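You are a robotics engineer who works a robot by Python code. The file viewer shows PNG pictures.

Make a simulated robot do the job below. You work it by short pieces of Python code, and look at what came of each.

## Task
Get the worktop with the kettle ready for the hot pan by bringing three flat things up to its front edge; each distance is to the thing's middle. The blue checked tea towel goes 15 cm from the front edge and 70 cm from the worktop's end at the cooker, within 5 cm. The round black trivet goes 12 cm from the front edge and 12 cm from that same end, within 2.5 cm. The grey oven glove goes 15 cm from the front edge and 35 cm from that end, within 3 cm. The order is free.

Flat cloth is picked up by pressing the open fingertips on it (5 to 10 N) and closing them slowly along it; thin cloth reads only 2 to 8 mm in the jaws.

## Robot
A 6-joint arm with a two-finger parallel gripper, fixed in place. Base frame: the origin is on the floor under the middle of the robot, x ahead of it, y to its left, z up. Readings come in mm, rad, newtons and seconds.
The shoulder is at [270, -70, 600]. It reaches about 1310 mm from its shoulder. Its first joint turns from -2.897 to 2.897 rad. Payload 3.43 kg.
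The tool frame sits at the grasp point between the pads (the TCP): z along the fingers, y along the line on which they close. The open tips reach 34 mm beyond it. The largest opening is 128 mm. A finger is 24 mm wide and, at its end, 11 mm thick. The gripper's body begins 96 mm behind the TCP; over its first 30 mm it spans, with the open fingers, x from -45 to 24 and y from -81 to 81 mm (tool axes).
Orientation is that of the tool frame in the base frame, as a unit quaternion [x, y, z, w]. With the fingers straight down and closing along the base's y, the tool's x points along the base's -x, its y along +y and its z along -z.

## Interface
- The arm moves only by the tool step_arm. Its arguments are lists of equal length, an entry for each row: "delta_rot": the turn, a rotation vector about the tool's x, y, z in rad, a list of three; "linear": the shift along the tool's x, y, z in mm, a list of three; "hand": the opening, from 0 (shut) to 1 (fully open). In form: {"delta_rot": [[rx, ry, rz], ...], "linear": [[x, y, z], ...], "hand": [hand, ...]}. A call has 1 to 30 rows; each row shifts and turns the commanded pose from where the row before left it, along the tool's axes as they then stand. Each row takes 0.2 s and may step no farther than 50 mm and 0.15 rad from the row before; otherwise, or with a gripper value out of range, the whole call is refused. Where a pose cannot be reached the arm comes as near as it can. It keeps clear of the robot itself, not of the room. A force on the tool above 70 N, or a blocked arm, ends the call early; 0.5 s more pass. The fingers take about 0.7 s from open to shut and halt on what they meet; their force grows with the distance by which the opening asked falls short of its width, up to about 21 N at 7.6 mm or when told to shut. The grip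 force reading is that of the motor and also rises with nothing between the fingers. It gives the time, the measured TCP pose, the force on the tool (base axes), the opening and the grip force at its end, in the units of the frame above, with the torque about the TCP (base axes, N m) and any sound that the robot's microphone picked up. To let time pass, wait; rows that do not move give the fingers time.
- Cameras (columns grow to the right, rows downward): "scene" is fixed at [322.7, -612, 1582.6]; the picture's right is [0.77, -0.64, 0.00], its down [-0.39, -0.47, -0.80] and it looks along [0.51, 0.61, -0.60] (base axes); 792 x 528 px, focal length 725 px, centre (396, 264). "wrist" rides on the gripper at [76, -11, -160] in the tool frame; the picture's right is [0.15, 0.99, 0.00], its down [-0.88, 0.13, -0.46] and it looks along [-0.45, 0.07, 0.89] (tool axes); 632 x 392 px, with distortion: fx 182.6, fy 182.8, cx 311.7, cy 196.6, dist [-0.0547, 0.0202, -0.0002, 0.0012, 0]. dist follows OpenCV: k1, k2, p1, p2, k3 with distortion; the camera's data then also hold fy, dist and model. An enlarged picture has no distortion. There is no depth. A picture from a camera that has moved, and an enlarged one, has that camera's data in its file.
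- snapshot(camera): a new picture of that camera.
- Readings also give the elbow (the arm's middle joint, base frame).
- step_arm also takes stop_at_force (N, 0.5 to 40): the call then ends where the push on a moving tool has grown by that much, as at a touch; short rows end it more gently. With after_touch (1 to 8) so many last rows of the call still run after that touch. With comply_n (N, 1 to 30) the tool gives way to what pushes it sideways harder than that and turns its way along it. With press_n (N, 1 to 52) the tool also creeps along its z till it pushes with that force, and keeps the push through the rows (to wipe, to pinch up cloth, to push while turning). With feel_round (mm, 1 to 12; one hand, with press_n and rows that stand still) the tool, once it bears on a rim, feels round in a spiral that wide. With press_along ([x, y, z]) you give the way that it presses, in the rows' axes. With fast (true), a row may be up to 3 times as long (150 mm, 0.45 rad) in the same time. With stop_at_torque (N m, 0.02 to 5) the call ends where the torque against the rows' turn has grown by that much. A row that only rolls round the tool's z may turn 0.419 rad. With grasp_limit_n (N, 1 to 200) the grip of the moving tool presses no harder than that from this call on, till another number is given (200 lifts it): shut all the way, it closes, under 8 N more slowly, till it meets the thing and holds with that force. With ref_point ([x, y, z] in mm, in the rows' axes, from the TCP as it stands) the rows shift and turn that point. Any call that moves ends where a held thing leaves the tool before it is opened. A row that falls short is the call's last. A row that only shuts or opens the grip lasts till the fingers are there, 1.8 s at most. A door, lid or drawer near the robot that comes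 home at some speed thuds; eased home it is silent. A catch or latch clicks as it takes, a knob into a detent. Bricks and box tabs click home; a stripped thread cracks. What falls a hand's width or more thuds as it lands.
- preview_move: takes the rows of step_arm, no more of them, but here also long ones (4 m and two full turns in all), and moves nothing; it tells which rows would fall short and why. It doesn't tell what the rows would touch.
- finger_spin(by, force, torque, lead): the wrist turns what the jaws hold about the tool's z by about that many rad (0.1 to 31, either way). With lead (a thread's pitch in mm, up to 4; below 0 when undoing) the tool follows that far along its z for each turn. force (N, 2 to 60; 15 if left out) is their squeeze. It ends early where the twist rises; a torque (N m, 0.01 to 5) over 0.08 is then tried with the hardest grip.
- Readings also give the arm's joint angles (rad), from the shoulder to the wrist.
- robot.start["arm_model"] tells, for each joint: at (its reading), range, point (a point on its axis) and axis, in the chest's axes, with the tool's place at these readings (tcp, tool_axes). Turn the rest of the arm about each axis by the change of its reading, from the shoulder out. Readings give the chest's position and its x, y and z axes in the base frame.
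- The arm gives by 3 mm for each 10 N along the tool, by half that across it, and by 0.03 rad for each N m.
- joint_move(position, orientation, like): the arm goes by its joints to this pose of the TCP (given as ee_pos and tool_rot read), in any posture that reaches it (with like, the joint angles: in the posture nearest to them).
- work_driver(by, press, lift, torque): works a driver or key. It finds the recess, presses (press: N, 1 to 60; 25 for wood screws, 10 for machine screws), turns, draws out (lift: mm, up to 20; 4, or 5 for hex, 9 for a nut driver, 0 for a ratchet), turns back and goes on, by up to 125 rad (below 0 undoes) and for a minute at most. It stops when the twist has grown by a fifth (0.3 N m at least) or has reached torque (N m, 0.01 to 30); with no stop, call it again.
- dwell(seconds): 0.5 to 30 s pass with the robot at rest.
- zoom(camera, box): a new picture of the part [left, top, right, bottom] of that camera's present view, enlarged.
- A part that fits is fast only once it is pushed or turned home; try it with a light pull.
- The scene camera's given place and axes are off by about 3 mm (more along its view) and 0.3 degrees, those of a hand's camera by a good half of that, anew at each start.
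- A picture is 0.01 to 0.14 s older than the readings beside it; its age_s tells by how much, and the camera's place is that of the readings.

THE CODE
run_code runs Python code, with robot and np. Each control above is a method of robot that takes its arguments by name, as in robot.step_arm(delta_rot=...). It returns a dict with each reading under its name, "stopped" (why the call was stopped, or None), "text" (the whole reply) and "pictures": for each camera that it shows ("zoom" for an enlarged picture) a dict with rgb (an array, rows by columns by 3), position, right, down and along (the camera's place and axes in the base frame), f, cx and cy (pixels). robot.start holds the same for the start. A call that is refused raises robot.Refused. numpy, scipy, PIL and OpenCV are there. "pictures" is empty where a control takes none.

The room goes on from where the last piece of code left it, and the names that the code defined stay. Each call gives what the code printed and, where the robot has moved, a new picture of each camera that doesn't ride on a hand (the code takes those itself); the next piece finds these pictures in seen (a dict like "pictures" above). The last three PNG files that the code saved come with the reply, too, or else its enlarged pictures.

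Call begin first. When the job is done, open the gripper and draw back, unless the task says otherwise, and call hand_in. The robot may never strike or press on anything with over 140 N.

Request:
begin()

```text
The code runs in /workdir/runs/start0.
t: 0.0
ee_pos: [524.2, 230.9, 1130.0]
tool_rot: [0.0, 1.0, 0.0, 0.0]
contact_force: [-0.1, 0.3, 0.2]
wrist_torque: [-0.01, 0.0, 0.01]
finger_gap: 128.0
gripper_force: 0.1
joint angles: [-0.874, -0.162, 0.0, 1.381, 0.0, 1.925, 0.874]
elbow: [238.3, -104.4, 1174.2]
chest position: [269.5, 0.7, 598.1]
chest axes: [[1.0, 0.0, -0.0012], [0.0, 1.0, 0.0003], [0.0012, -0.0003, 1.0]]
at 0 s; pictures: scene
```

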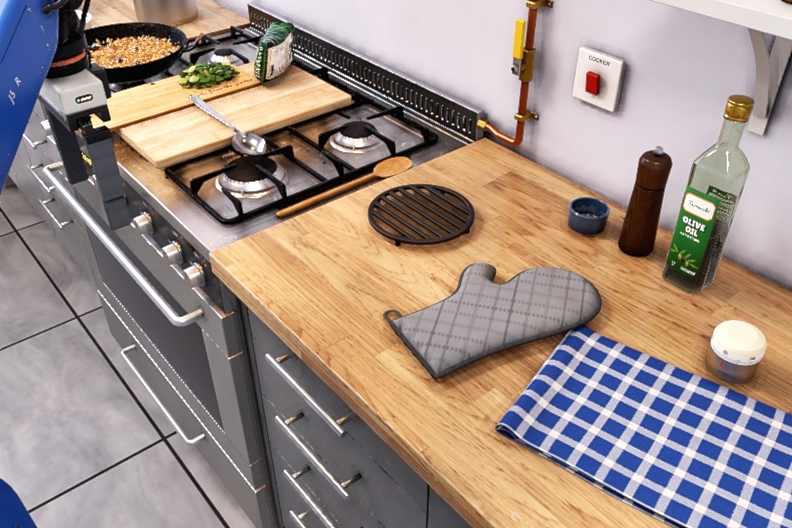

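```python
import json
from PIL import Image
s=robot.start
for k,v in s.items():
    if k!='pictures': print(k,':',v)
for k,v in s['pictures'].items():
    print(k,{a:b for a,b in v.items() if a!='rgb'})
w=robot.snapshot(camera='wrist')
print(w['text'])
p=w['pictures']['wrist']
print({a:b for a,b in p.items() if a!='rgb'})
Image.fromarray(p['rgb']).resize((1264,784),Image.LANCZOS).save('w0.png')
Image.fromarray(s['pictures']['scene']['rgb']).resize((1584,1056),Image.LANCZOS).save('s0.png')
```

```text
stopped : None
text : t: 0.0
ee_pos: [524.2, 230.9, 1130.0]
tool_rot: [0.0, 1.0, 0.0, 0.0]
contact_force: [-0.1, 0.3, 0.2]
wrist_torque: [-0.01, 0.0, 0.01]
finger_gap: 128.0
gripper_force: 0.1
joint angles: [-0.874, -0.162, 0.0, 1.381, 0.0, 1.925, 0.874]
elbow: [238.3, -104.4, 1174.2]
chest position: [269.5, 0.7, 598.1]
chest axes: [[1.0, 0.0, -0.0012], [0.0, 1.0, 0.0003], [0.0012, -0.0003, 1.0]]
t : 0.0
ee_pos : [524.2, 230.9, 1130.0]
tool_rot : [0.0, 1.0, 0.0, 0.0]
contact_force : [-0.1, 0.3, 0.2]
wrist_torque : [-0.01, 0.0, 0.01]
finger_gap : 128.0
gripper_force : 0.1
joint angles : [-0.874, -0.162, 0.0, 1.381, 0.0, 1.925, 0.874]
elbow : [238.3, -104.4, 1174.2]
chest position : [269.5, 0.7, 598.1]
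chest axes : [[1.0, 0.0, -0.0012], [0.0, 1.0, 0.0003], [0.0012, -0.0003, 1.0]]
arm_model : {'at': [-0.87528, -0.16301, 0.0, 1.38038, -0.00017, 1.92423, 0.87511], 'range': [[-2.86234, 2.86234], [-1.46608, 2.05949], [0.0, 0.0], [0.03491, 2.56563], [-2.86234, 2.86234], [-2.00713, 2.00713], [-3.00197, 3.00197]], 'point': [[-0.5, -69.9, -163.4], [-0.7, -69.8, 1.6], [-18.8, -91.2, 171.0], [-32.6, -107.0, 573.6], [51.1, -6.6, 669.8], [250.3, 232.3, 784.8], [250.4, 232.2, 714.8]], 'axis': [[0.0012, -0.0003, -1.0], [-0.7677, 0.6408, -0.0011], [0.0, 0.0, 0.0], [-0.7677, 0.6408, -0.0011], [0.6008, 0.7203, 0.3468], [-0.7676, 0.6409, -0.0014], [0.0015, -0.0003, -1.0]], 'slides': [False, False, False, False, False, False, False], 'tcp': [250.7, 232.2, 533.8], 'tool_axes': [[-1.0, 0.0, -0.0015], [0.0, 1.0, -0.0003], [0.0015, -0.0003, -1.0]]}
scene {'position': array([ 322.7, -612. , 1582.6]), 'right': array([ 0.7705, -0.6375,  0.    ]), 'down': array([-0.3853, -0.4657, -0.7967]), 'along': array([ 0.5079,  0.6138, -0.6044]), 'f': 725.3, 'cx': 396.0, 'cy': 264.0, 'age_s': 0.064}
wrist {'position': array([ 447.4,  220.6, 1289.6]), 'right': array([-1.463e-01,  9.892e-01,  2.000e-04]), 'down': array([0.8816, 0.1303, 0.4537]), 'along': array([ 0.4488,  0.0665, -0.8912]), 'f': 182.6, 'cx': 311.7, 'cy': 196.6, 'fy': 182.8, 'dist': array([-0.0547,  0.0202, -0.0002,  0.0012,  0.    ]), 'model': 'radial', 'age_s': 0.046}
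taken
{'position': array([ 447.4,  220.6, 1289.6]), 'right': array([-1.463e-01,  9.892e-01,  2.000e-04]), 'down': array([0.8816, 0.1303, 0.4537]), 'along': array([ 0.4488,  0.0665, -0.8912]), 'f': 182.6, 'cx': 311.7, 'cy': 196.6, 'fy': 182.8, 'dist': array([-0.0547,  0.0202, -0.0002,  0.0012,  0.    ]), 'model': 'radial', 'age_s': 0.046}
at 0 s; pictures: w0.png, s0.png
```

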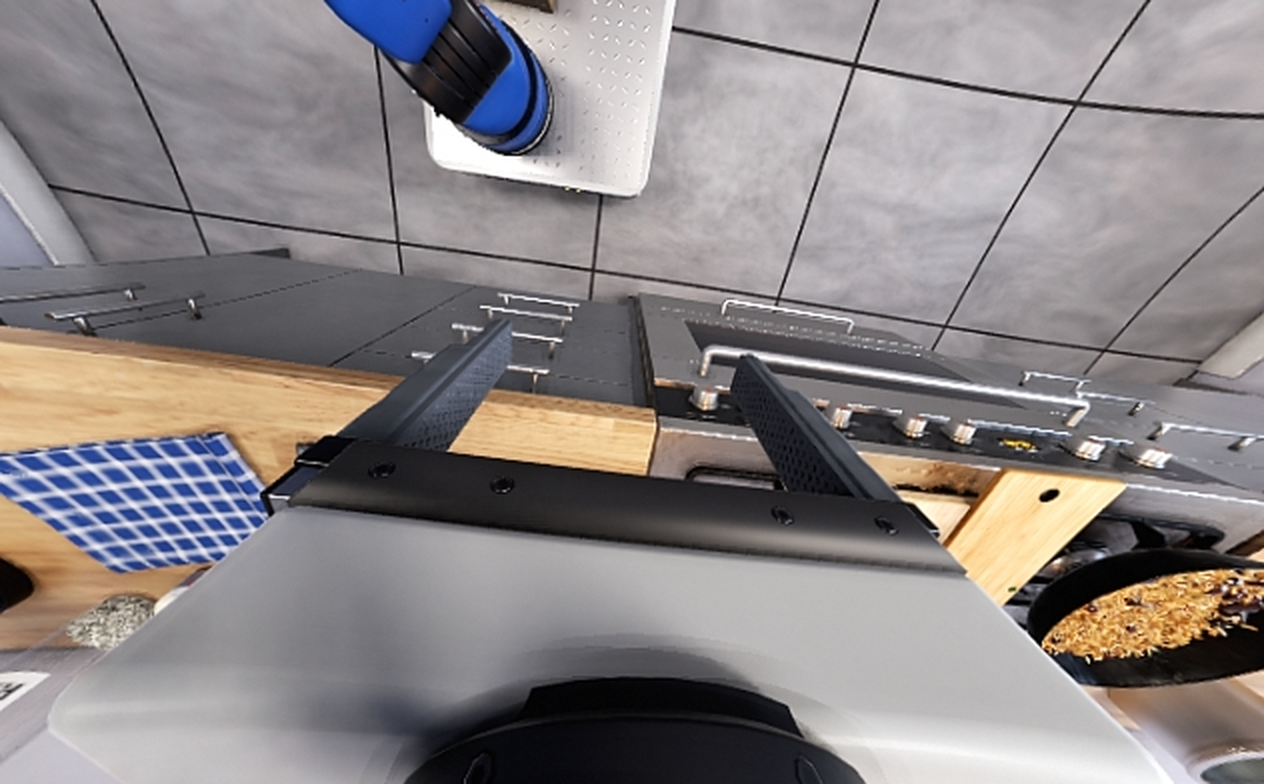

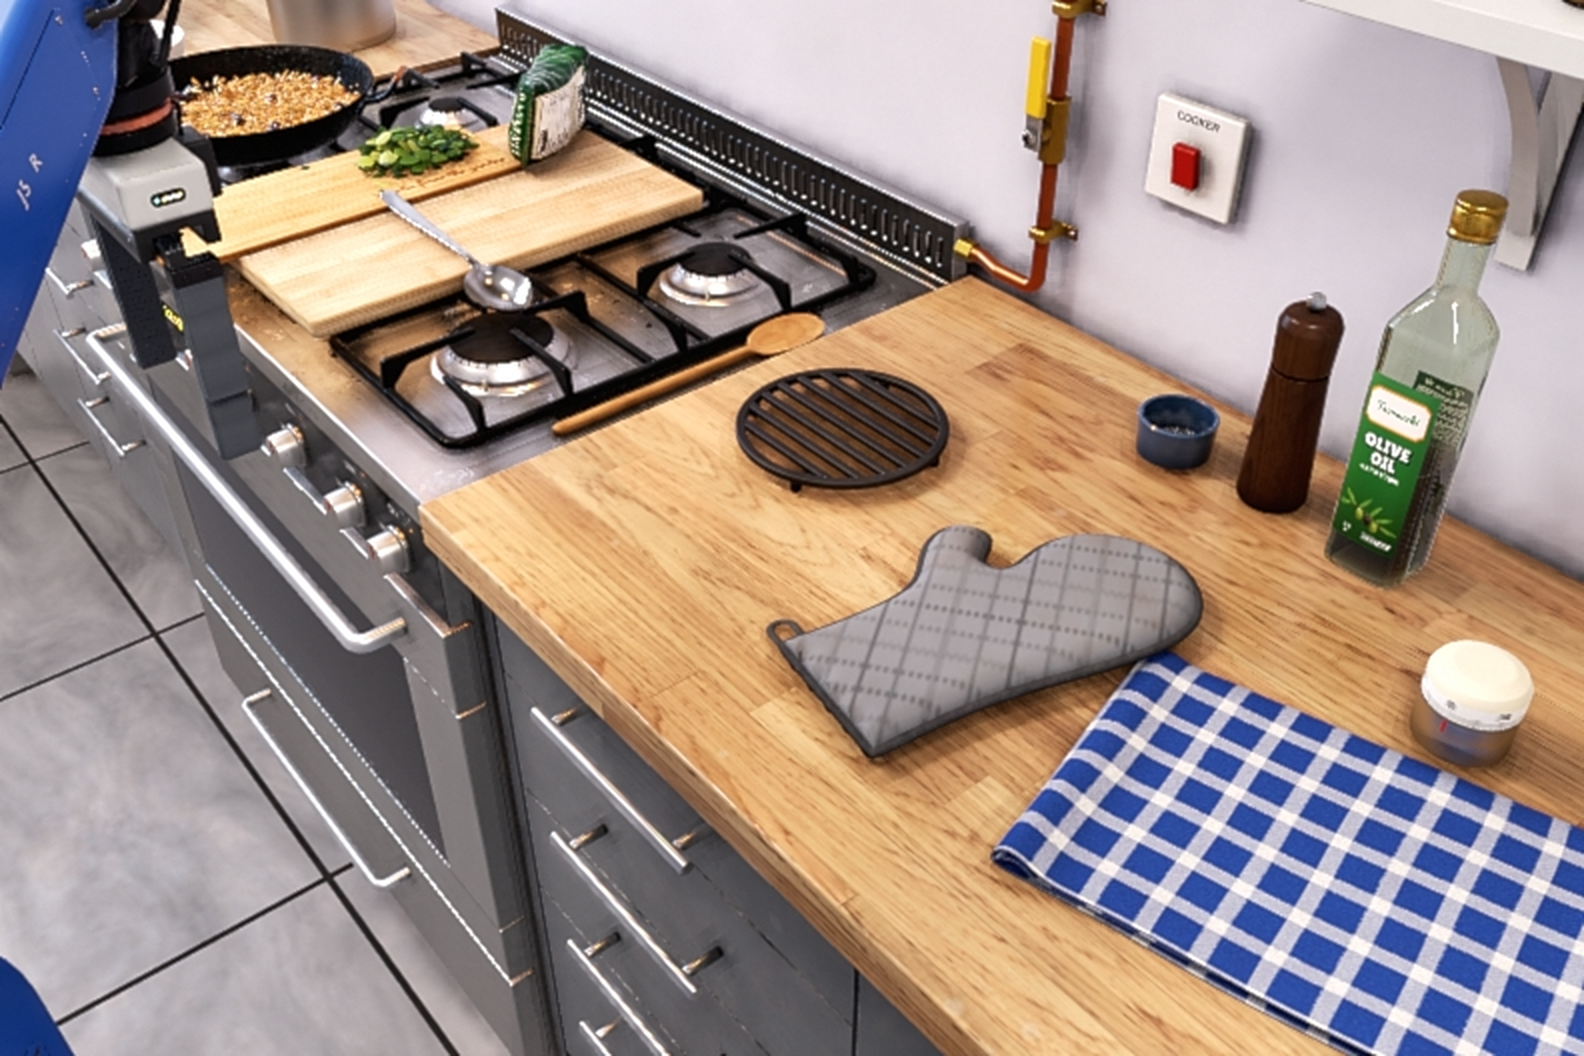

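```python
import cv2
from scipy.spatial.transform import Rotation as Rot
np.set_printoptions(precision=1,suppress=True)
def ray(p,u,v):
    if 'dist' in p and p.get('dist') is not None:
        K=np.array([[p['f'],0,p['cx']],[0,p.get('fy',p['f']),p['cy']],[0,0,1.]])
        xy=cv2.undistortPointsIter(np.array([[[u,v]]],float),K,np.array(p['dist'],float),None,None,(cv2.TERM_CRITERIA_COUNT|cv2.TERM_CRITERIA_EPS,100,1e-9))[0,0]
    else:
        xy=np.array([(u-p['cx'])/p['f'],(v-p['cy'])/p['f']])
    d=xy[0]*np.array(p['right'])+xy[1]*np.array(p['down'])+np.array(p['along'])
    return np.array(p['position'],float),d/np.linalg.norm(d)
def onz(p,u,v,z):
    o,d=ray(p,u,v); return o+d*(z-o[2])/d[2]
def proj(p,P):
    P=np.atleast_2d(P).astype(float)-np.array(p['position'])
    x=P@np.array(p['right']);y=P@np.array(p['down']);z=P@np.array(p['along'])
    x=x/z;y=y/z
    if 'dist' in p and p.get('dist') is not None:
        k1,k2,p1,p2,k3=p['dist'];r2=x*x+y*y
        f=1+k1*r2+k2*r2*r2+k3*r2**3
        x,y=x*f+2*p1*x*y+p2*(r2+2*x*x),y*f+p1*(r2+2*y*y)+2*p2*x*y
    return np.stack([p['f']*x+p['cx'],p.get('fy',p['f'])*y+p['cy']],-1)
def tri(obs):
    A=np.zeros((3,3));b=np.zeros(3);R=[]
    for p,u,v in obs:
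        o,d=ray(p,u,v);M=np.eye(3)-np.outer(d,d);A+=M;b+=M@o;R.append((o,M))
    X=np.linalg.solve(A,b)
    return X,[np.linalg.norm(M@(X-o)) for o,M in R]
S0=s['pictures']['scene'];W0=p
print(tri([(S0,210.3,253.5),(W0,328.2,204.8)]))
print(tri([(S0,496,429),(W0,112,216.5)]))
def ortho(p,z,x0,x1,y0,y1,sc=1.0,grid=True):
    # rows: x decreasing downward ; cols: y decreasing to right
    xs=np.arange(x1,x0,-1/sc);ys=np.arange(y1,y0,-1/sc)
    X,Y=np.meshgrid(xs,ys,indexing='ij')
    P=np.stack([X.ravel(),Y.ravel(),np.full(X.size,z)],-1)
    uv=proj(p,P)
    bad=((P-p['position'])@p['along'])<=1
    uv[bad]=-100
    uv=uv.reshape(X.shape+(2,)).astype(np.float32)
    im=cv2.remap(p['rgb'],uv[...,0],uv[...,1],cv2.INTER_CUBIC)
    im=np.ascontiguousarray(im)
    if grid:
        for x in range(int(np.ceil(x0/50)*50),int(x1),50):
            r=int((x1-x)*sc)
            cv2.line(im,(0,r),(12,r),(255,0,0),1);cv2.putText(im,str(x),(14,r+4),0,0.4,(255,0,0),1)
            for y in range(int(np.ceil(y0/50)*50),int(y1),50):
                c=int((y1-y)*sc);cv2.drawMarker(im,(c,r),(255,0,0),0,5,1)
        for y in range(int(np.ceil(y0/50)*50),int(y1),50):
            c=int((y1-y)*sc);cv2.putText(im,str(y),(c-12,12),0,0.4,(255,0,0),1)
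    return im
```

```text
(array([678.8, 296. , 890.1]), [np.float64(11.736044678556835), np.float64(11.736044678556603)])
(array([ 772.1, -253. ,  910.2]), [np.float64(1.0042680375499655), np.float64(1.0042680375500879)])
at 0 s; pictures: none, as the robot has not moved
```

```python
Image.fromarray(ortho(S0,900,600,1350,-700,450,1.2)).save('o0.png')
z=robot.zoom(camera='scene',box=[340,160,620,400]);Z1=z['pictures']['zoom'];print({a:b for a,b in Z1.items() if a!='rgb'},Z1['rgb'].shape)
Image.fromarray(Z1['rgb']).save('z1.png')
z=robot.zoom(camera='wrist',box=[270,160,390,250]);Z2=z['pictures']['zoom'];print({a:b for a,b in Z2.items() if a!='rgb'},Z2['rgb'].shape)
Image.fromarray(Z2['rgb']).save('z2.png')
```

```text
{'position': array([ 322.7, -612. , 1582.6]), 'right': array([ 0.8, -0.6,  0. ]), 'down': array([-0.4, -0.5, -0.8]), 'along': array([ 0.5,  0.6, -0.6]), 'f': 1595.7, 'cx': 211.2, 'cy': 228.8, 'age_s': 0.064} (528, 792, 3)
{'position': array([ 447.4,  220.6, 1289.6]), 'right': array([-0.1,  1. ,  0. ]), 'down': array([0.9, 0.1, 0.5]), 'along': array([ 0.4,  0.1, -0.9]), 'f': 782.1, 'cx': 236.3, 'cy': 158.0, 'age_s': 0.046} (389, 632, 3)
at 0 s; pictures: o0.png, z1.png, z2.png
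```

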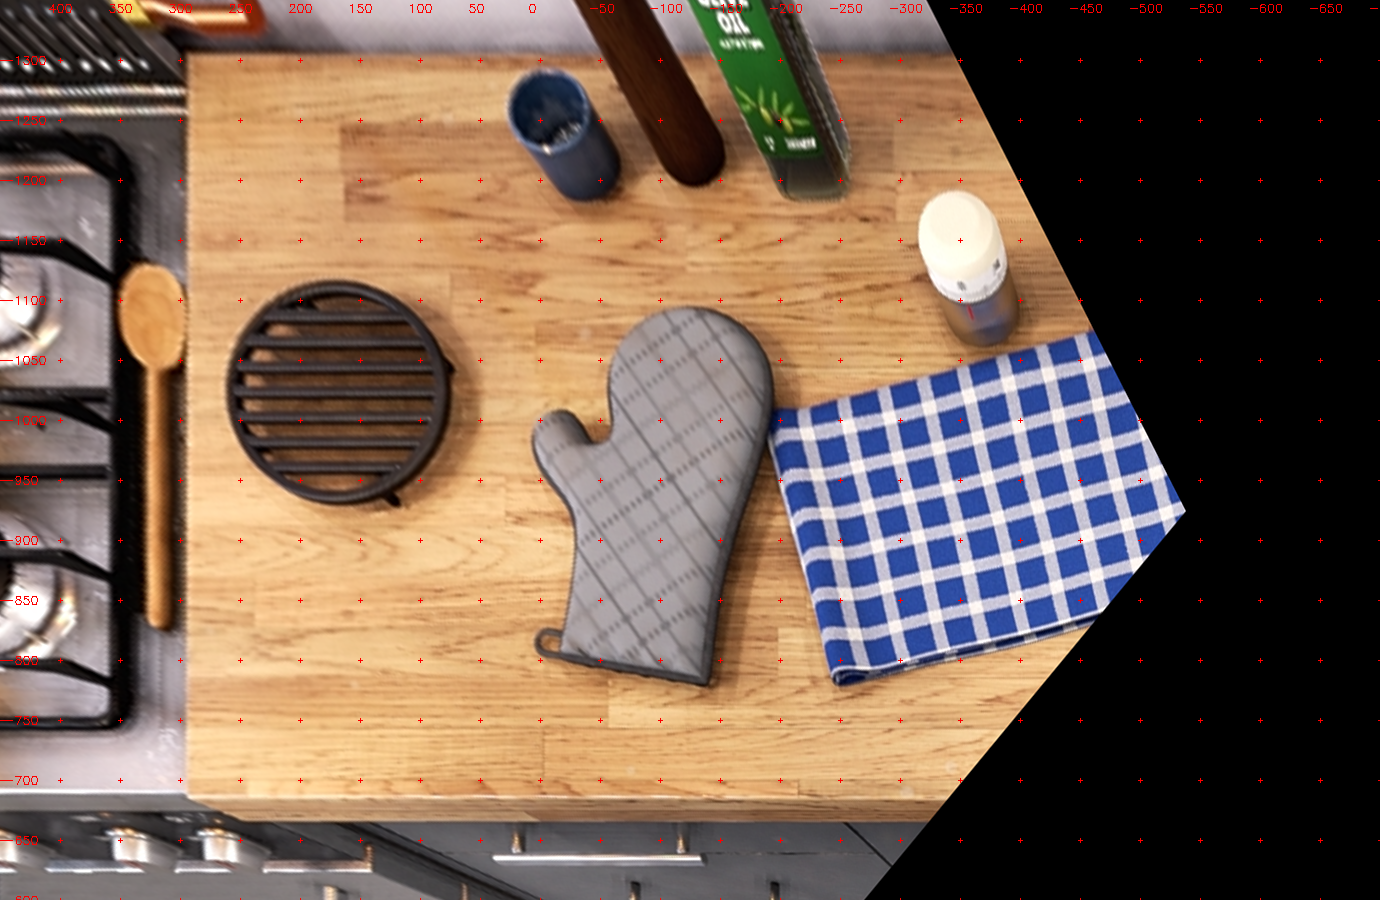

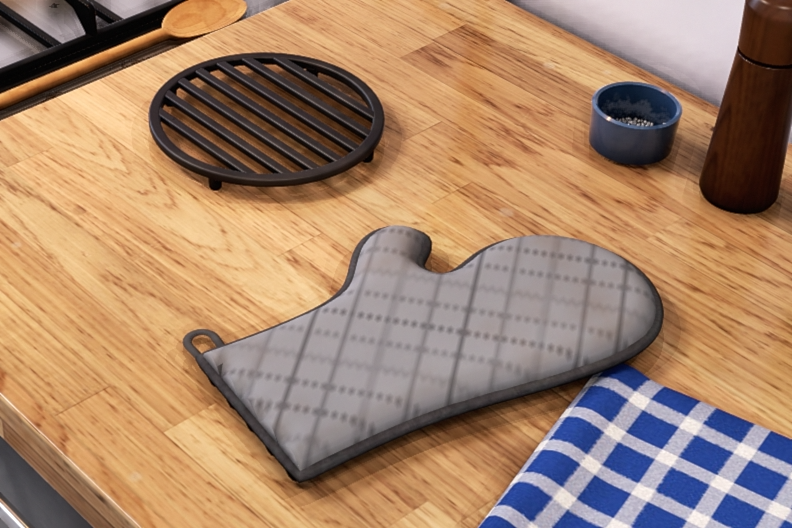

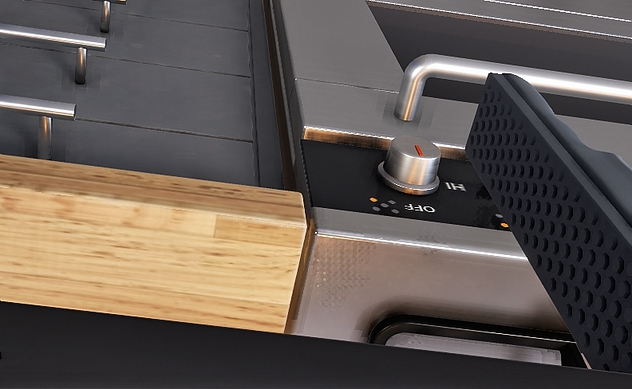

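```python
np.set_printoptions(precision=3,suppress=True)
def onx(p,u,v,x):
    o,d=ray(p,u,v); return o+d*(x-o[0])/d[0]
print('bracket bottom',onx(S0,756,134,1300),'shelf back',onx(S0,748,29,1305))
for xx in (1080,1120,1150): print(onx(S0,660,1,xx),onx(S0,791,40,xx))
print('corner',tri([(S0,210.3,253.5),(Z2,305,226)]))
LAST=robot.start
def Rdown(yaw=0,tilt=0):
    # yaw about base z (deg); tilt about the tool's y (deg)
    return Rot.from_euler('z',yaw,degrees=True)*Rot.from_quat([0,1,0,0])*Rot.from_euler('y',tilt,degrees=True)
def pose(r=None):
    r=r or LAST
    return np.array(r['ee_pos'],float),Rot.from_quat(r['tool_rot'])
def show(r):
    print('t',r['t'],'pos',r['ee_pos'],'rot',r['tool_rot'],'F',r['contact_force'],'T',r['wrist_torque'],'gap',r['finger_gap'],'gf',r['gripper_force'],'stop',r['stopped'])
    extra=[l for l in r['text'].split('\n') if not l.startswith(('t:','ee_pos','tool_rot','contact_force','wrist_torque','finger_gap','gripper_force','chest','joint angles','elbow'))]
    if extra: print('  ',extra)
HAND=1.0
def rows_to(P,R=None,step=30,rstep=0.1,hand=None,frm=None,n=None):
    p0,R0=frm or pose()
    if R is None: R=R0
    P=np.array(P,float)
    rv=(R0.inv()*R).as_rotvec()
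    if n is None: n=max(1,int(np.ceil(np.linalg.norm(P-p0)/step)),int(np.ceil(np.linalg.norm(rv)/rstep)))
    lin=[];rot=[];Rc=R0
    for i in range(n):
        lin.append(Rc.inv().apply((P-p0)/n).tolist());rot.append((rv/n).tolist());Rc=Rc*Rot.from_rotvec(rv/n)
    h=HAND if hand is None else hand
    return dict(delta_rot=rot,linear=lin,hand=[h]*n)
def step(**kw):
    global LAST,HAND
    r=robot.step_arm(**kw);LAST=r;HAND=kw['hand'][-1];return r
def go(P,R=None,step_=30,rstep=0.1,hand=None,quiet=False,**kw):
    rw=rows_to(P,R,step_,rstep,hand)
    n=len(rw['hand'])
    for i in range(0,n,30):
        r=step(**{k:v[i:i+30] for k,v in rw.items()},**kw)
        if r['stopped']: break
    if not quiet: show(r)
    return r
def still(n=3,hand=None,**kw):
    h=HAND if hand is None else hand
    r=step(delta_rot=[[0,0,0]]*n,linear=[[0,0,0]]*n,hand=[h]*n,**kw);show(r);return r
def snap(name=None,cam='wrist'):
    p=robot.snapshot(camera=cam)['pictures'][cam]
    if name: Image.fromarray(p['rgb']).resize((p['rgb'].shape[1]*2,p['rgb'].shape[0]*2),Image.LANCZOS).save(name)
    return p
def zoom(cam,box,name=None):
    p=robot.zoom(camera=cam,box=[int(b) for b in box])['pictures']['zoom']
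    if name: Image.fromarray(p['rgb']).save(name)
    return p
print(robot.preview_move(**rows_to([900,-150,1180],Rdown()))['text'])
```

```text
bracket bottom [1300.    -224.043 1112.382] shelf back [1305.    -167.725 1244.718]
[1080.    -162.691 1325.144] [1080.    -314.987 1323.283]
[1120.    -138.959 1311.546] [1120.    -299.299 1309.587]
[1150.    -121.16  1301.347] [1150.    -287.533 1299.314]
corner (array([688.021, 297.492, 893.539]), [np.float64(1.9383974983081529), np.float64(1.938397498308083)])
would fall short: row 14, 16, 17, 18 (row 14: joint 5 at its end (1 is at the shoulder); short by 31.0 mm and 0.017 rad; no clear posture reaches the last pose from here; it does with the tool turned by [0.367, -0.367, 0.0] rad about the base axes)
at 0 s; pictures: scene
```

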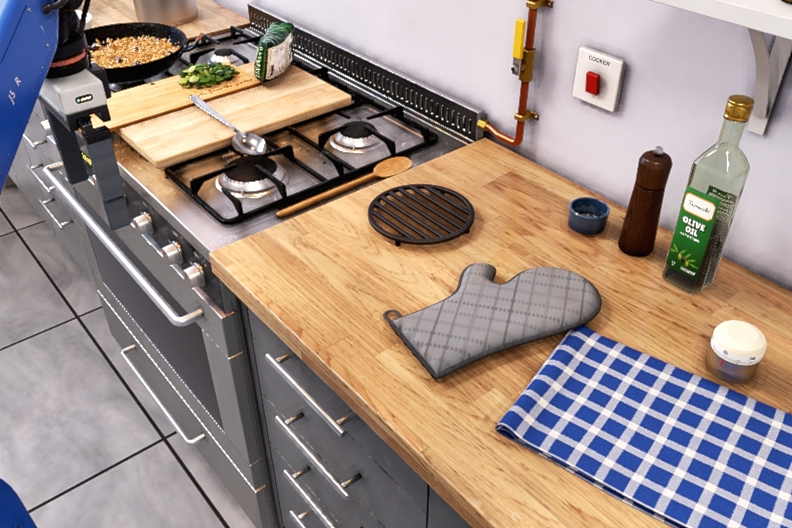

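```python
from scipy.optimize import least_squares
AM=robot.start['arm_model'];CP=np.array(robot.start['chest position']);CA=np.array(robot.start['chest axes']).T
def fk(q,pts=False):
    R=np.eye(3);t=np.zeros(3);J=[]
    for i in range(7):
        a=np.array(AM['axis'][i]);pt=np.array(AM['point'][i])
        J.append(CP+CA@(R@pt+t))
        if np.linalg.norm(a)<.5: continue
        Ri=Rot.from_rotvec(a/np.linalg.norm(a)*(q[i]-AM['at'][i])).as_matrix()
        t=R@(pt-Ri@pt)+t;R=R@Ri
    P=CP+CA@(R@np.array(AM['tcp'])+t);Rt=CA@R@np.array(AM['tool_axes']).T
    return (P,Rot.from_matrix(Rt),J) if pts else (P,Rot.from_matrix(Rt))
def ik(P,R,q0=None):
    q0=np.array(LAST['joint angles'] if q0 is None else q0);idx=[0,1,3,4,5,6]
    def f(x):
        q=q0.copy();q[idx]=x;p,r=fk(q)
        return np.r_[p-np.array(P),300*(r.inv()*R).as_rotvec()]
    x=least_squares(f,q0[idx]).x;q=q0.copy();q[idx]=x;return q
print(fk(robot.start['joint angles'])[0])
for P in ([900,-150,1180],[900,-150,1100],[900,-150,1050],[1010,155,920],[1010,155,1000],[930,-100,930],[930,-380,930],[930,-380,1000],[805,174,930],[835,-400,1100]):
    q=ik(P,Rdown());print(P,q, fk(q,True)[2][3])
for P in ([850,-100,1180],[850,-400,1180]):
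  for t in (15,-15,-25):
    q=ik(P,Rdown(0,t));print(P,t,Rdown(0,t).apply([0,0,1]),q)
```

```text
[ 521.401  232.687 1130.998]
[900, -150, 1180] [ 0.127  0.411  0.     0.527  0.     2.203 -0.128] [ 536.327 -103.395 1106.498]
[900, -150, 1100] [ 0.127  0.268  0.     0.949  0.     1.925 -0.128] [ 461.865  -93.851 1139.789]
[900, -150, 1050] [ 0.127  0.225  0.     1.119  0.     1.798 -0.128] [ 438.805  -90.895 1147.608]
[1010, 155, 920] [-0.294  0.453  0.     1.054  0.     1.635  0.294] [ 547.035   15.022 1094.766]
[1010, 155, 1000] [-0.294  0.504  0.     0.8    0.     1.838  0.294] [ 571.158   22.316 1079.081]
[930, -100, 930] [ 0.047  0.229  0.     1.364  0.     1.549 -0.047] [ 442.1    -77.205 1146.948]
[930, -380, 930] [ 0.44   0.363  0.     1.173  0.     1.606 -0.44 ] [ 490.517 -173.357 1118.899]
[930, -380, 1000] [ 0.44   0.395  0.     0.977  0.     1.769 -0.44 ] [ 505.502 -180.403 1110.76 ]
[805, 174, 930] [-0.426  0.096  0.     1.535  0.     1.511  0.426] [ 359.286  -28.075 1165.117]
[835, -400, 1100] [ 0.529  0.313  0.     0.883  0.     1.946 -0.529] [ 457.579 -179.429 1130.533]
[850, -100, 1180] 15 [-0.259  0.    -0.966] [ 0.048  0.422  0.     0.531 -0.019  2.45  -0.061]
[850, -100, 1180] -15 [ 0.259  0.    -0.966] [ 0.06   0.098  0.     1.011  0.016  1.772 -0.055]
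[850, -100, 1180] -25 [ 0.423  0.    -0.906] [ 0.065  0.004  0.     1.157  0.028  1.546 -0.06 ]
[850, -400, 1180] 15 [-0.259  0.    -0.966] [ 0.47   0.637  0.     0.17  -0.217  2.518 -0.639]
[850, -400, 1180] -15 [ 0.259  0.    -0.966] [ 0.57   0.317  0.     0.705  0.148  1.895 -0.507]
[850, -400, 1180] -25 [ 0.423  0.    -0.906] [ 0.608  0.209  0.     0.901  0.245  1.664 -0.54 ]
at 0 s; pictures: none, as the robot has not moved
```

```python
print(robot.preview_move(**rows_to([800,-330,1170],Rdown(0,-15)))['text'])
go([800,-330,1170],Rdown(0,-15),40)
still(2)
W1=snap('w1.png')
Image.fromarray(ortho(W1,897,600,1350,-900,350,1.1)).save('o1.png')
```

```text
every row is in reach
t 4.5 pos [798.9, -329.6, 1169.3] rot [-0.002, 0.992, 0.001, 0.13] F [-0.2, 1.0, -0.2] T [0.02, -0.03, -0.03] gap 128.0 gf 0.0 stop None
   ["joints allow a turn about the tool's z of: [3.316, -2.443]"]
t 5.0 pos [798.5, -329.4, 1169.5] rot [-0.002, 0.992, 0.001, 0.13] F [1.2, 0.3, -1.1] T [-0.04, -0.01, 0.04] gap 128.0 gf 0.1 stop None
   ['mean force: [0.01, -0.47, -0.17]', "joints allow a turn about the tool's z of: [3.316, -2.443]"]
at 5 s; pictures: scene, w1.png, o1.png
```

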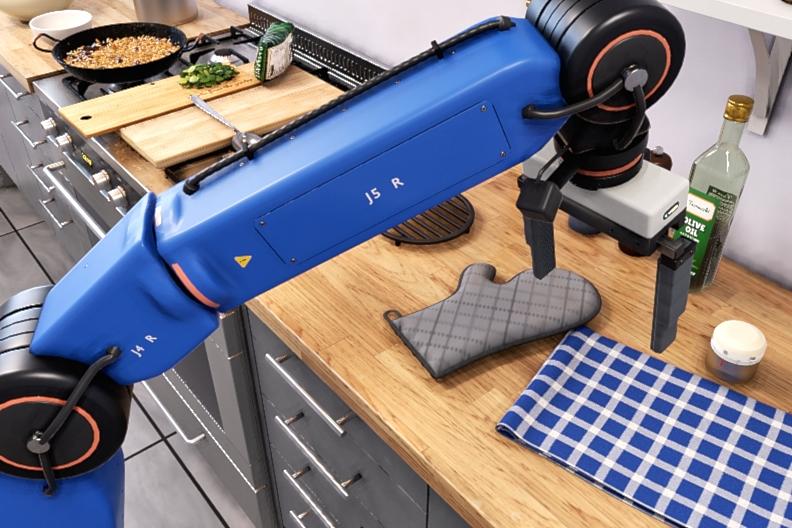

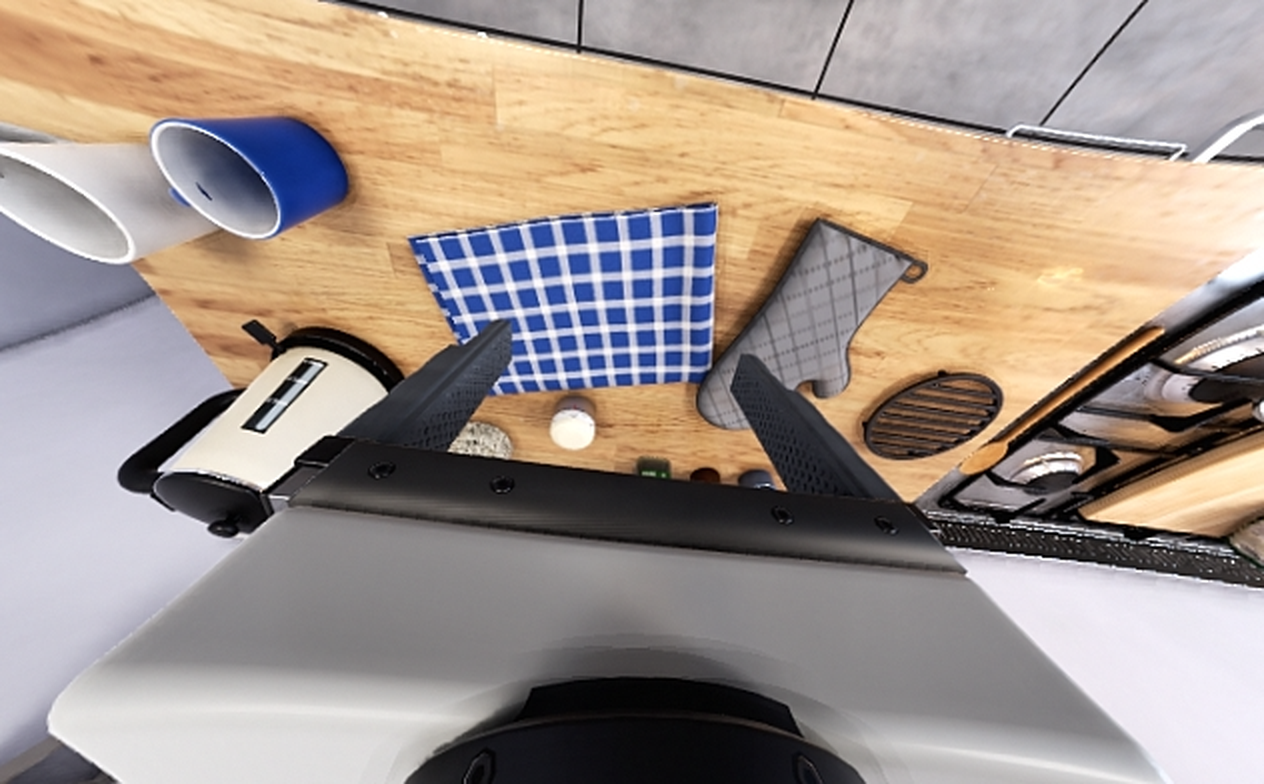

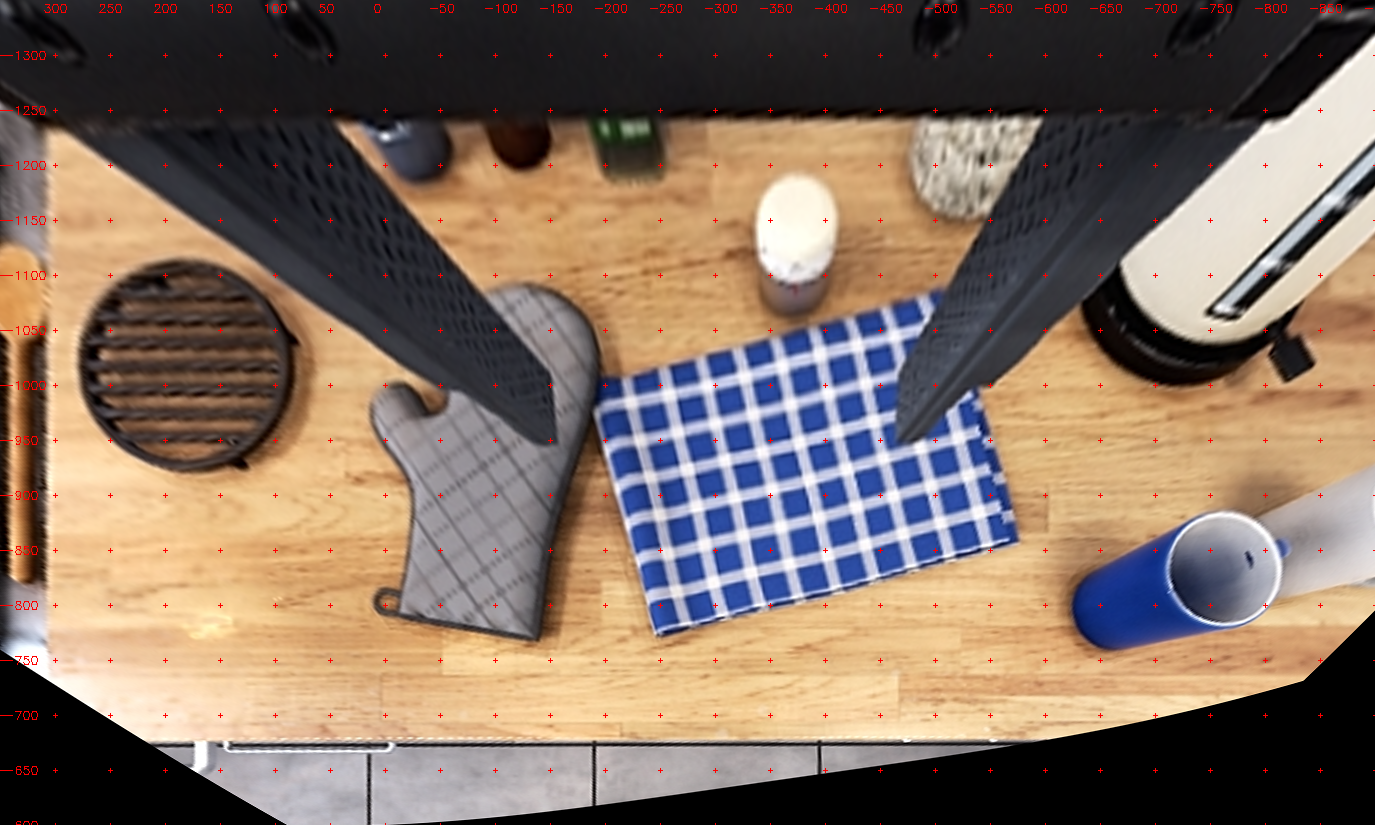

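```python
Za=zoom('wrist',[195,85,375,205],'za.png')
Zb=zoom('wrist',[330,95,480,225],'zb.png')
Zc=zoom('scene',[470,310,650,480],'zc.png')
```

```text
at 5 s; pictures: za.png, zb.png, zc.png
```

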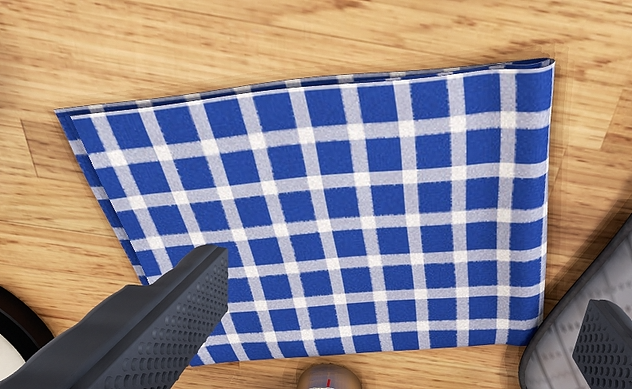

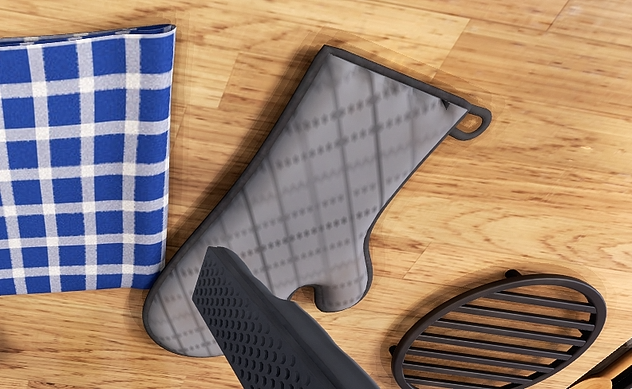

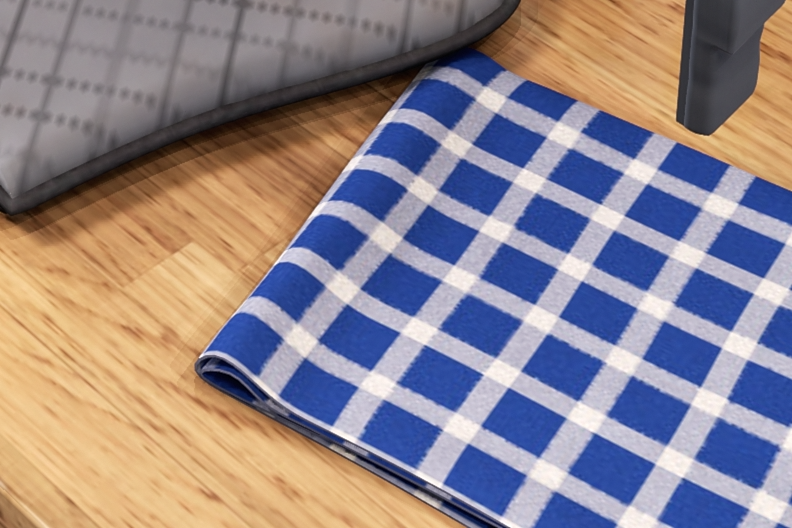

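```python
print('towel corner',tri([(Zc,198,366),(Za,553,61)]))
print('glove cuff corner',tri([(Z1,298,480),(Zb,326,46)]))
print('glove loop',tri([(Z1,203,343),(Zb,470,122)]))
print('trivet foot',tri([(Z1,215,188),(Zb,511,272)]))
print('trivet foot2',tri([(Z1,368,160),(Zb,392,350)]))
go([860,120,1130],Rdown(0,-15),40)
still(2)
W2=snap('w2.png')
Image.fromarray(ortho(W2,905,600,1350,-450,450,1.2)).save('o2.png')
uv=proj(W2,[1010,155,915])[0];print(uv)
Zd=zoom('wrist',[uv[0]-60,uv[1]-45,uv[0]+60,uv[1]+45],'zd.png')
```

```text
towel corner (array([ 771.047, -251.207,  913.796]), [np.float64(2.6096319616672434), np.float64(2.609631961667239)])
glove cuff corner (array([ 763.948, -152.469,  923.793]), [np.float64(2.6446931390996378), np.float64(2.6446931390997075)])
glove loop (array([792.002, -34.705, 932.19 ]), [np.float64(2.460542536954977), np.float64(2.460542536955152)])
trivet foot (array([905.391,  88.95 , 930.18 ]), [np.float64(2.5635822994078614), np.float64(2.5635822994077393)])
trivet foot2 (array([1004.975,   38.788,  937.643]), [np.float64(3.23815847526413), np.float64(3.238158475264403)])
t 8.1 pos [860.3, 124.3, 1131.0] rot [0.004, 0.991, -0.003, 0.131] F [0.0, 0.2, 0.2] T [-0.02, 0.02, 0.0] gap 128.0 gf 0.0 stop None
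   ["joints allow a turn about the tool's z of: [2.618, -3.316]"]
t 9.4 pos [860.3, 119.7, 1130.8] rot [0.002, 0.991, -0.001, 0.13] F [-0.9, 0.5, -1.2] T [0.0, 0.01, 0.0] gap 128.0 gf 0.0 stop None
   ['mean force: [-0.06, 0.12, -0.2]', "joints allow a turn about the tool's z of: [2.618, -3.316]"]
[320.74  181.806]
at 9 s; pictures: scene, w2.png, o2.png, zd.png
```

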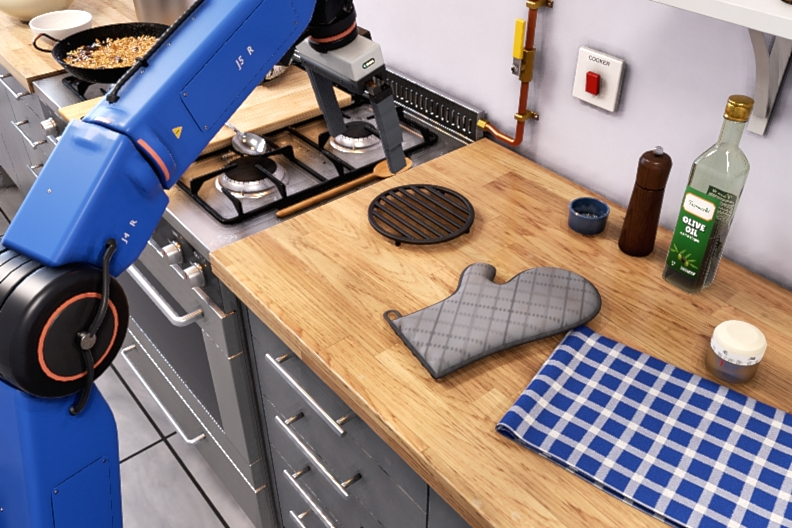

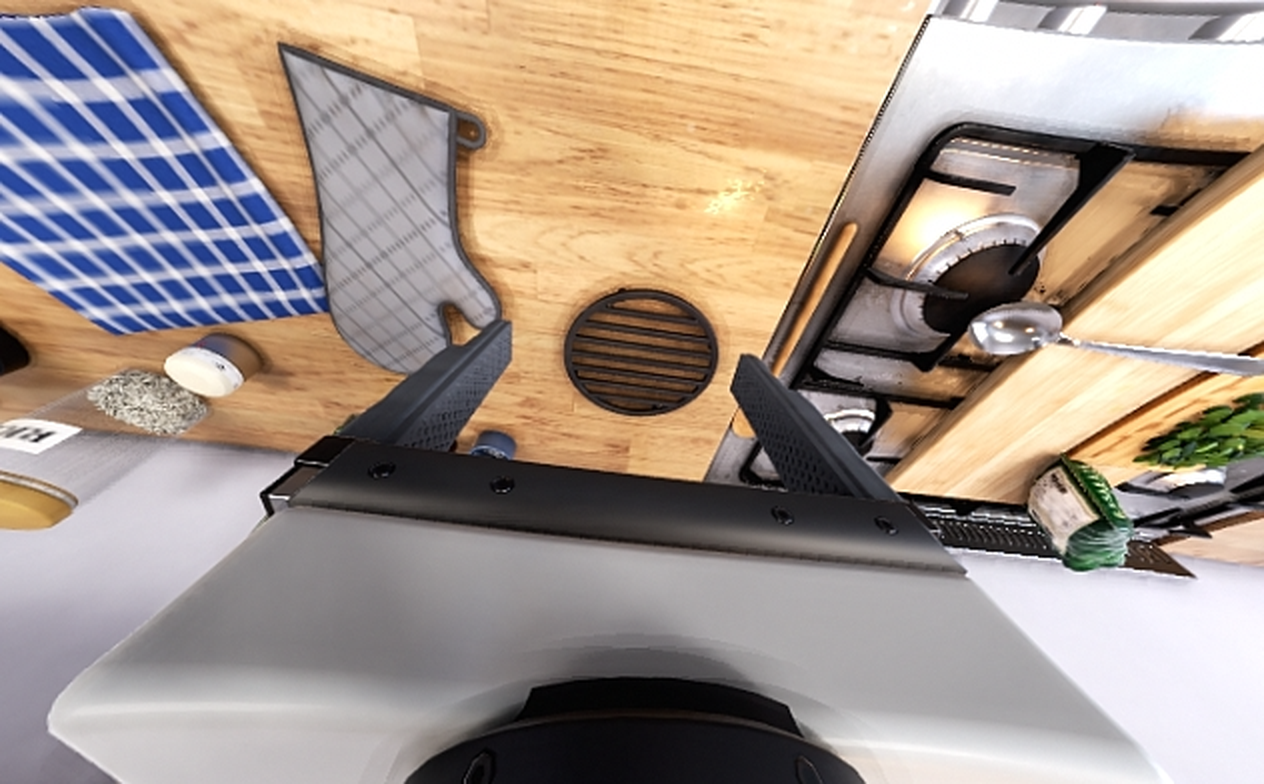

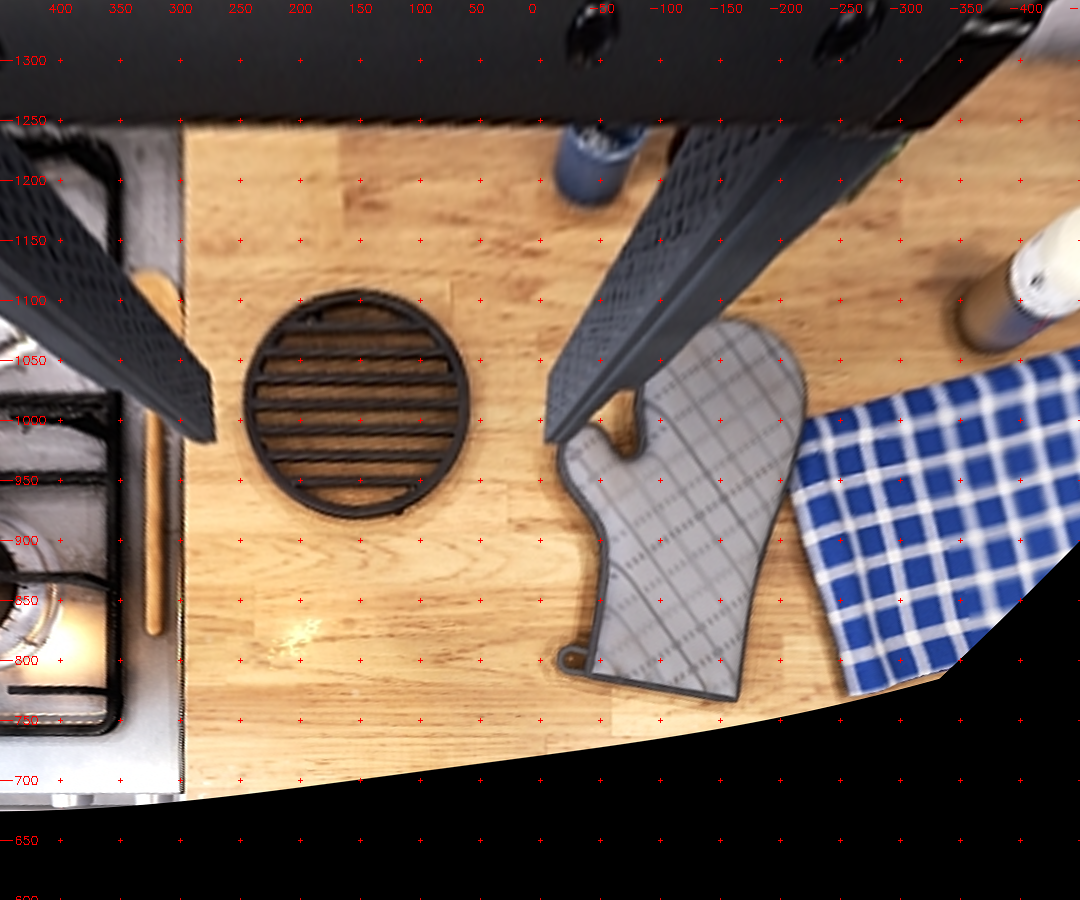

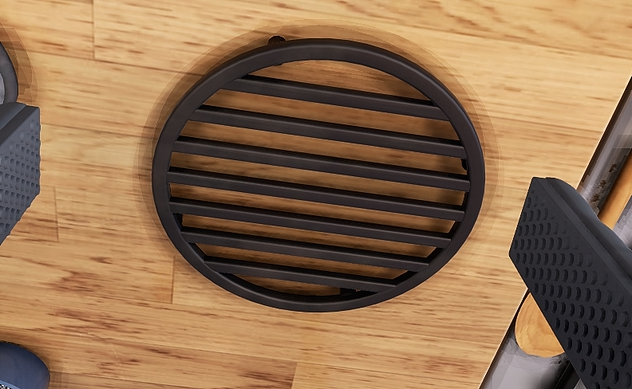

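```python
go([830,150,1060],Rdown(),30)
still(2)
W3=snap('w3.png')
go([830,150,960],Rdown(),25)
r=go([830,150,925],Rdown(),2.5,stop_at_force=3)
still(3)
```

```text
t 10.5 pos [830.6, 151.5, 1060.3] rot [0.004, 1.0, 0.001, 0.005] F [-0.1, -0.8, -1.0] T [0.02, -0.02, -0.03] gap 128.0 gf 0.0 stop None
   ["joints allow a turn about the tool's z of: [2.618, -3.316]"]
t 11.3 pos [831.0, 149.7, 1061.6] rot [0.002, 1.0, -0.002, 0.0] F [0.5, -0.4, 0.0] T [-0.01, -0.01, 0.01] gap 128.0 gf 0.1 stop None
   ['mean force: [0.0, 0.03, 0.09]', "joints allow a turn about the tool's z of: [2.618, -3.316]"]
t 12.6 pos [829.3, 148.8, 958.8] rot [-0.002, 1.0, 0.001, 0.003] F [0.5, 0.4, 0.8] T [-0.05, 0.01, 0.0] gap 128.0 gf 0.1 stop None
   ["joints allow a turn about the tool's z of: [2.618, -3.316]"]
t 14.9 pos [831.4, 151.3, 944.3] rot [-0.002, 1.0, 0.001, 0.003] F [0.6, -1.0, -0.8] T [-0.02, 0.0, -0.02] gap 128.0 gf 0.1 stop stopped in row 9: the force on the tool changed by as much as was asked; the commanded pose now lies on the row's line, as far along as the tool got
   ["joints allow a turn about the tool's z of: [2.618, -3.316]", "stopped in row 9: the force on the tool changed by as much as was asked; the commanded pose now lies on the row's line, as far along as the tool got"]
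t 15.5 pos [831.3, 151.3, 944.4] rot [-0.002, 1.0, 0.001, 0.003] F [-0.9, 0.5, -0.3] T [-0.02, 0.02, 0.0] gap 128.0 gf 0.2 stop None
   ['mean force: [0.07, 0.07, -0.03]', "joints allow a turn about the tool's z of: [2.618, -3.316]"]
at 16 s; pictures: scene, w3.png
```

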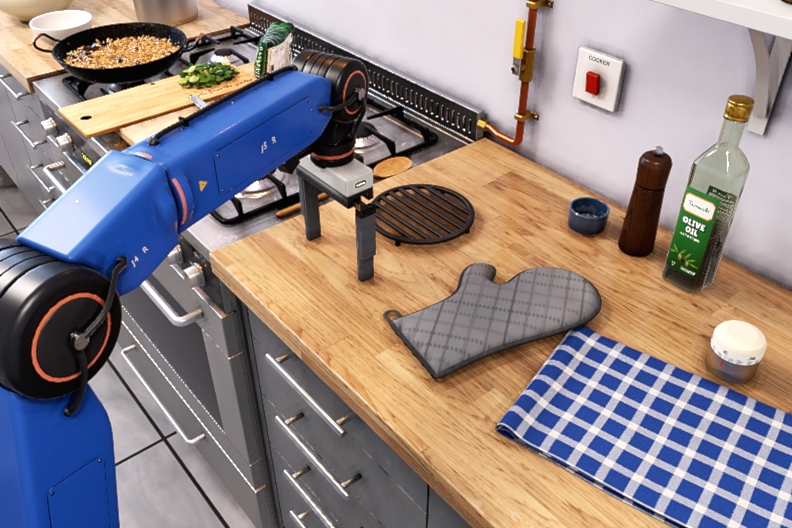

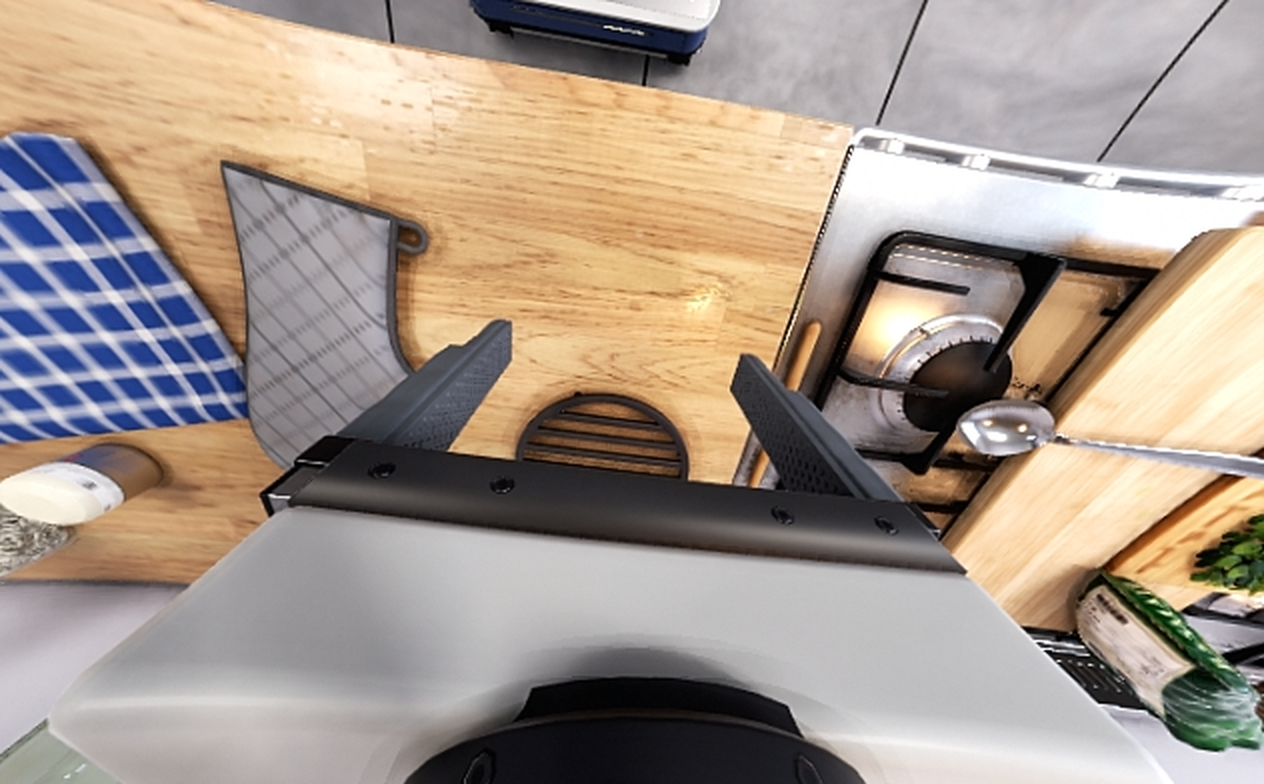

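```python
for i in range(4):
    r=step(delta_rot=[[0,0,0]]*4,linear=[[0,0,1.0]]+[[0,0,0]]*3,hand=[1]*4);show(r)
    if r['mean force'][2]>3: break
W4=snap('w4.png')
go([830,150,1000],Rdown(),20)
```

```text
t 16.4 pos [831.1, 151.4, 944.2] rot [-0.002, 1.0, 0.0, 0.003] F [0.4, -0.6, 4.2] T [-0.07, 0.06, 0.03] gap 127.9 gf 0.0 stop None
   ['mean force: [0.5, -0.05, 3.45]', "joints allow a turn about the tool's z of: [2.618, -3.316]"]
t 17.4 pos [830.1, 149.9, 998.7] rot [0.002, 1.0, 0.003, -0.002] F [-0.8, -0.6, 0.7] T [0.0, 0.01, -0.01] gap 128.0 gf 0.1 stop None
   ["joints allow a turn about the tool's z of: [2.618, -3.316]"]
at 17 s; pictures: scene, w4.png
```

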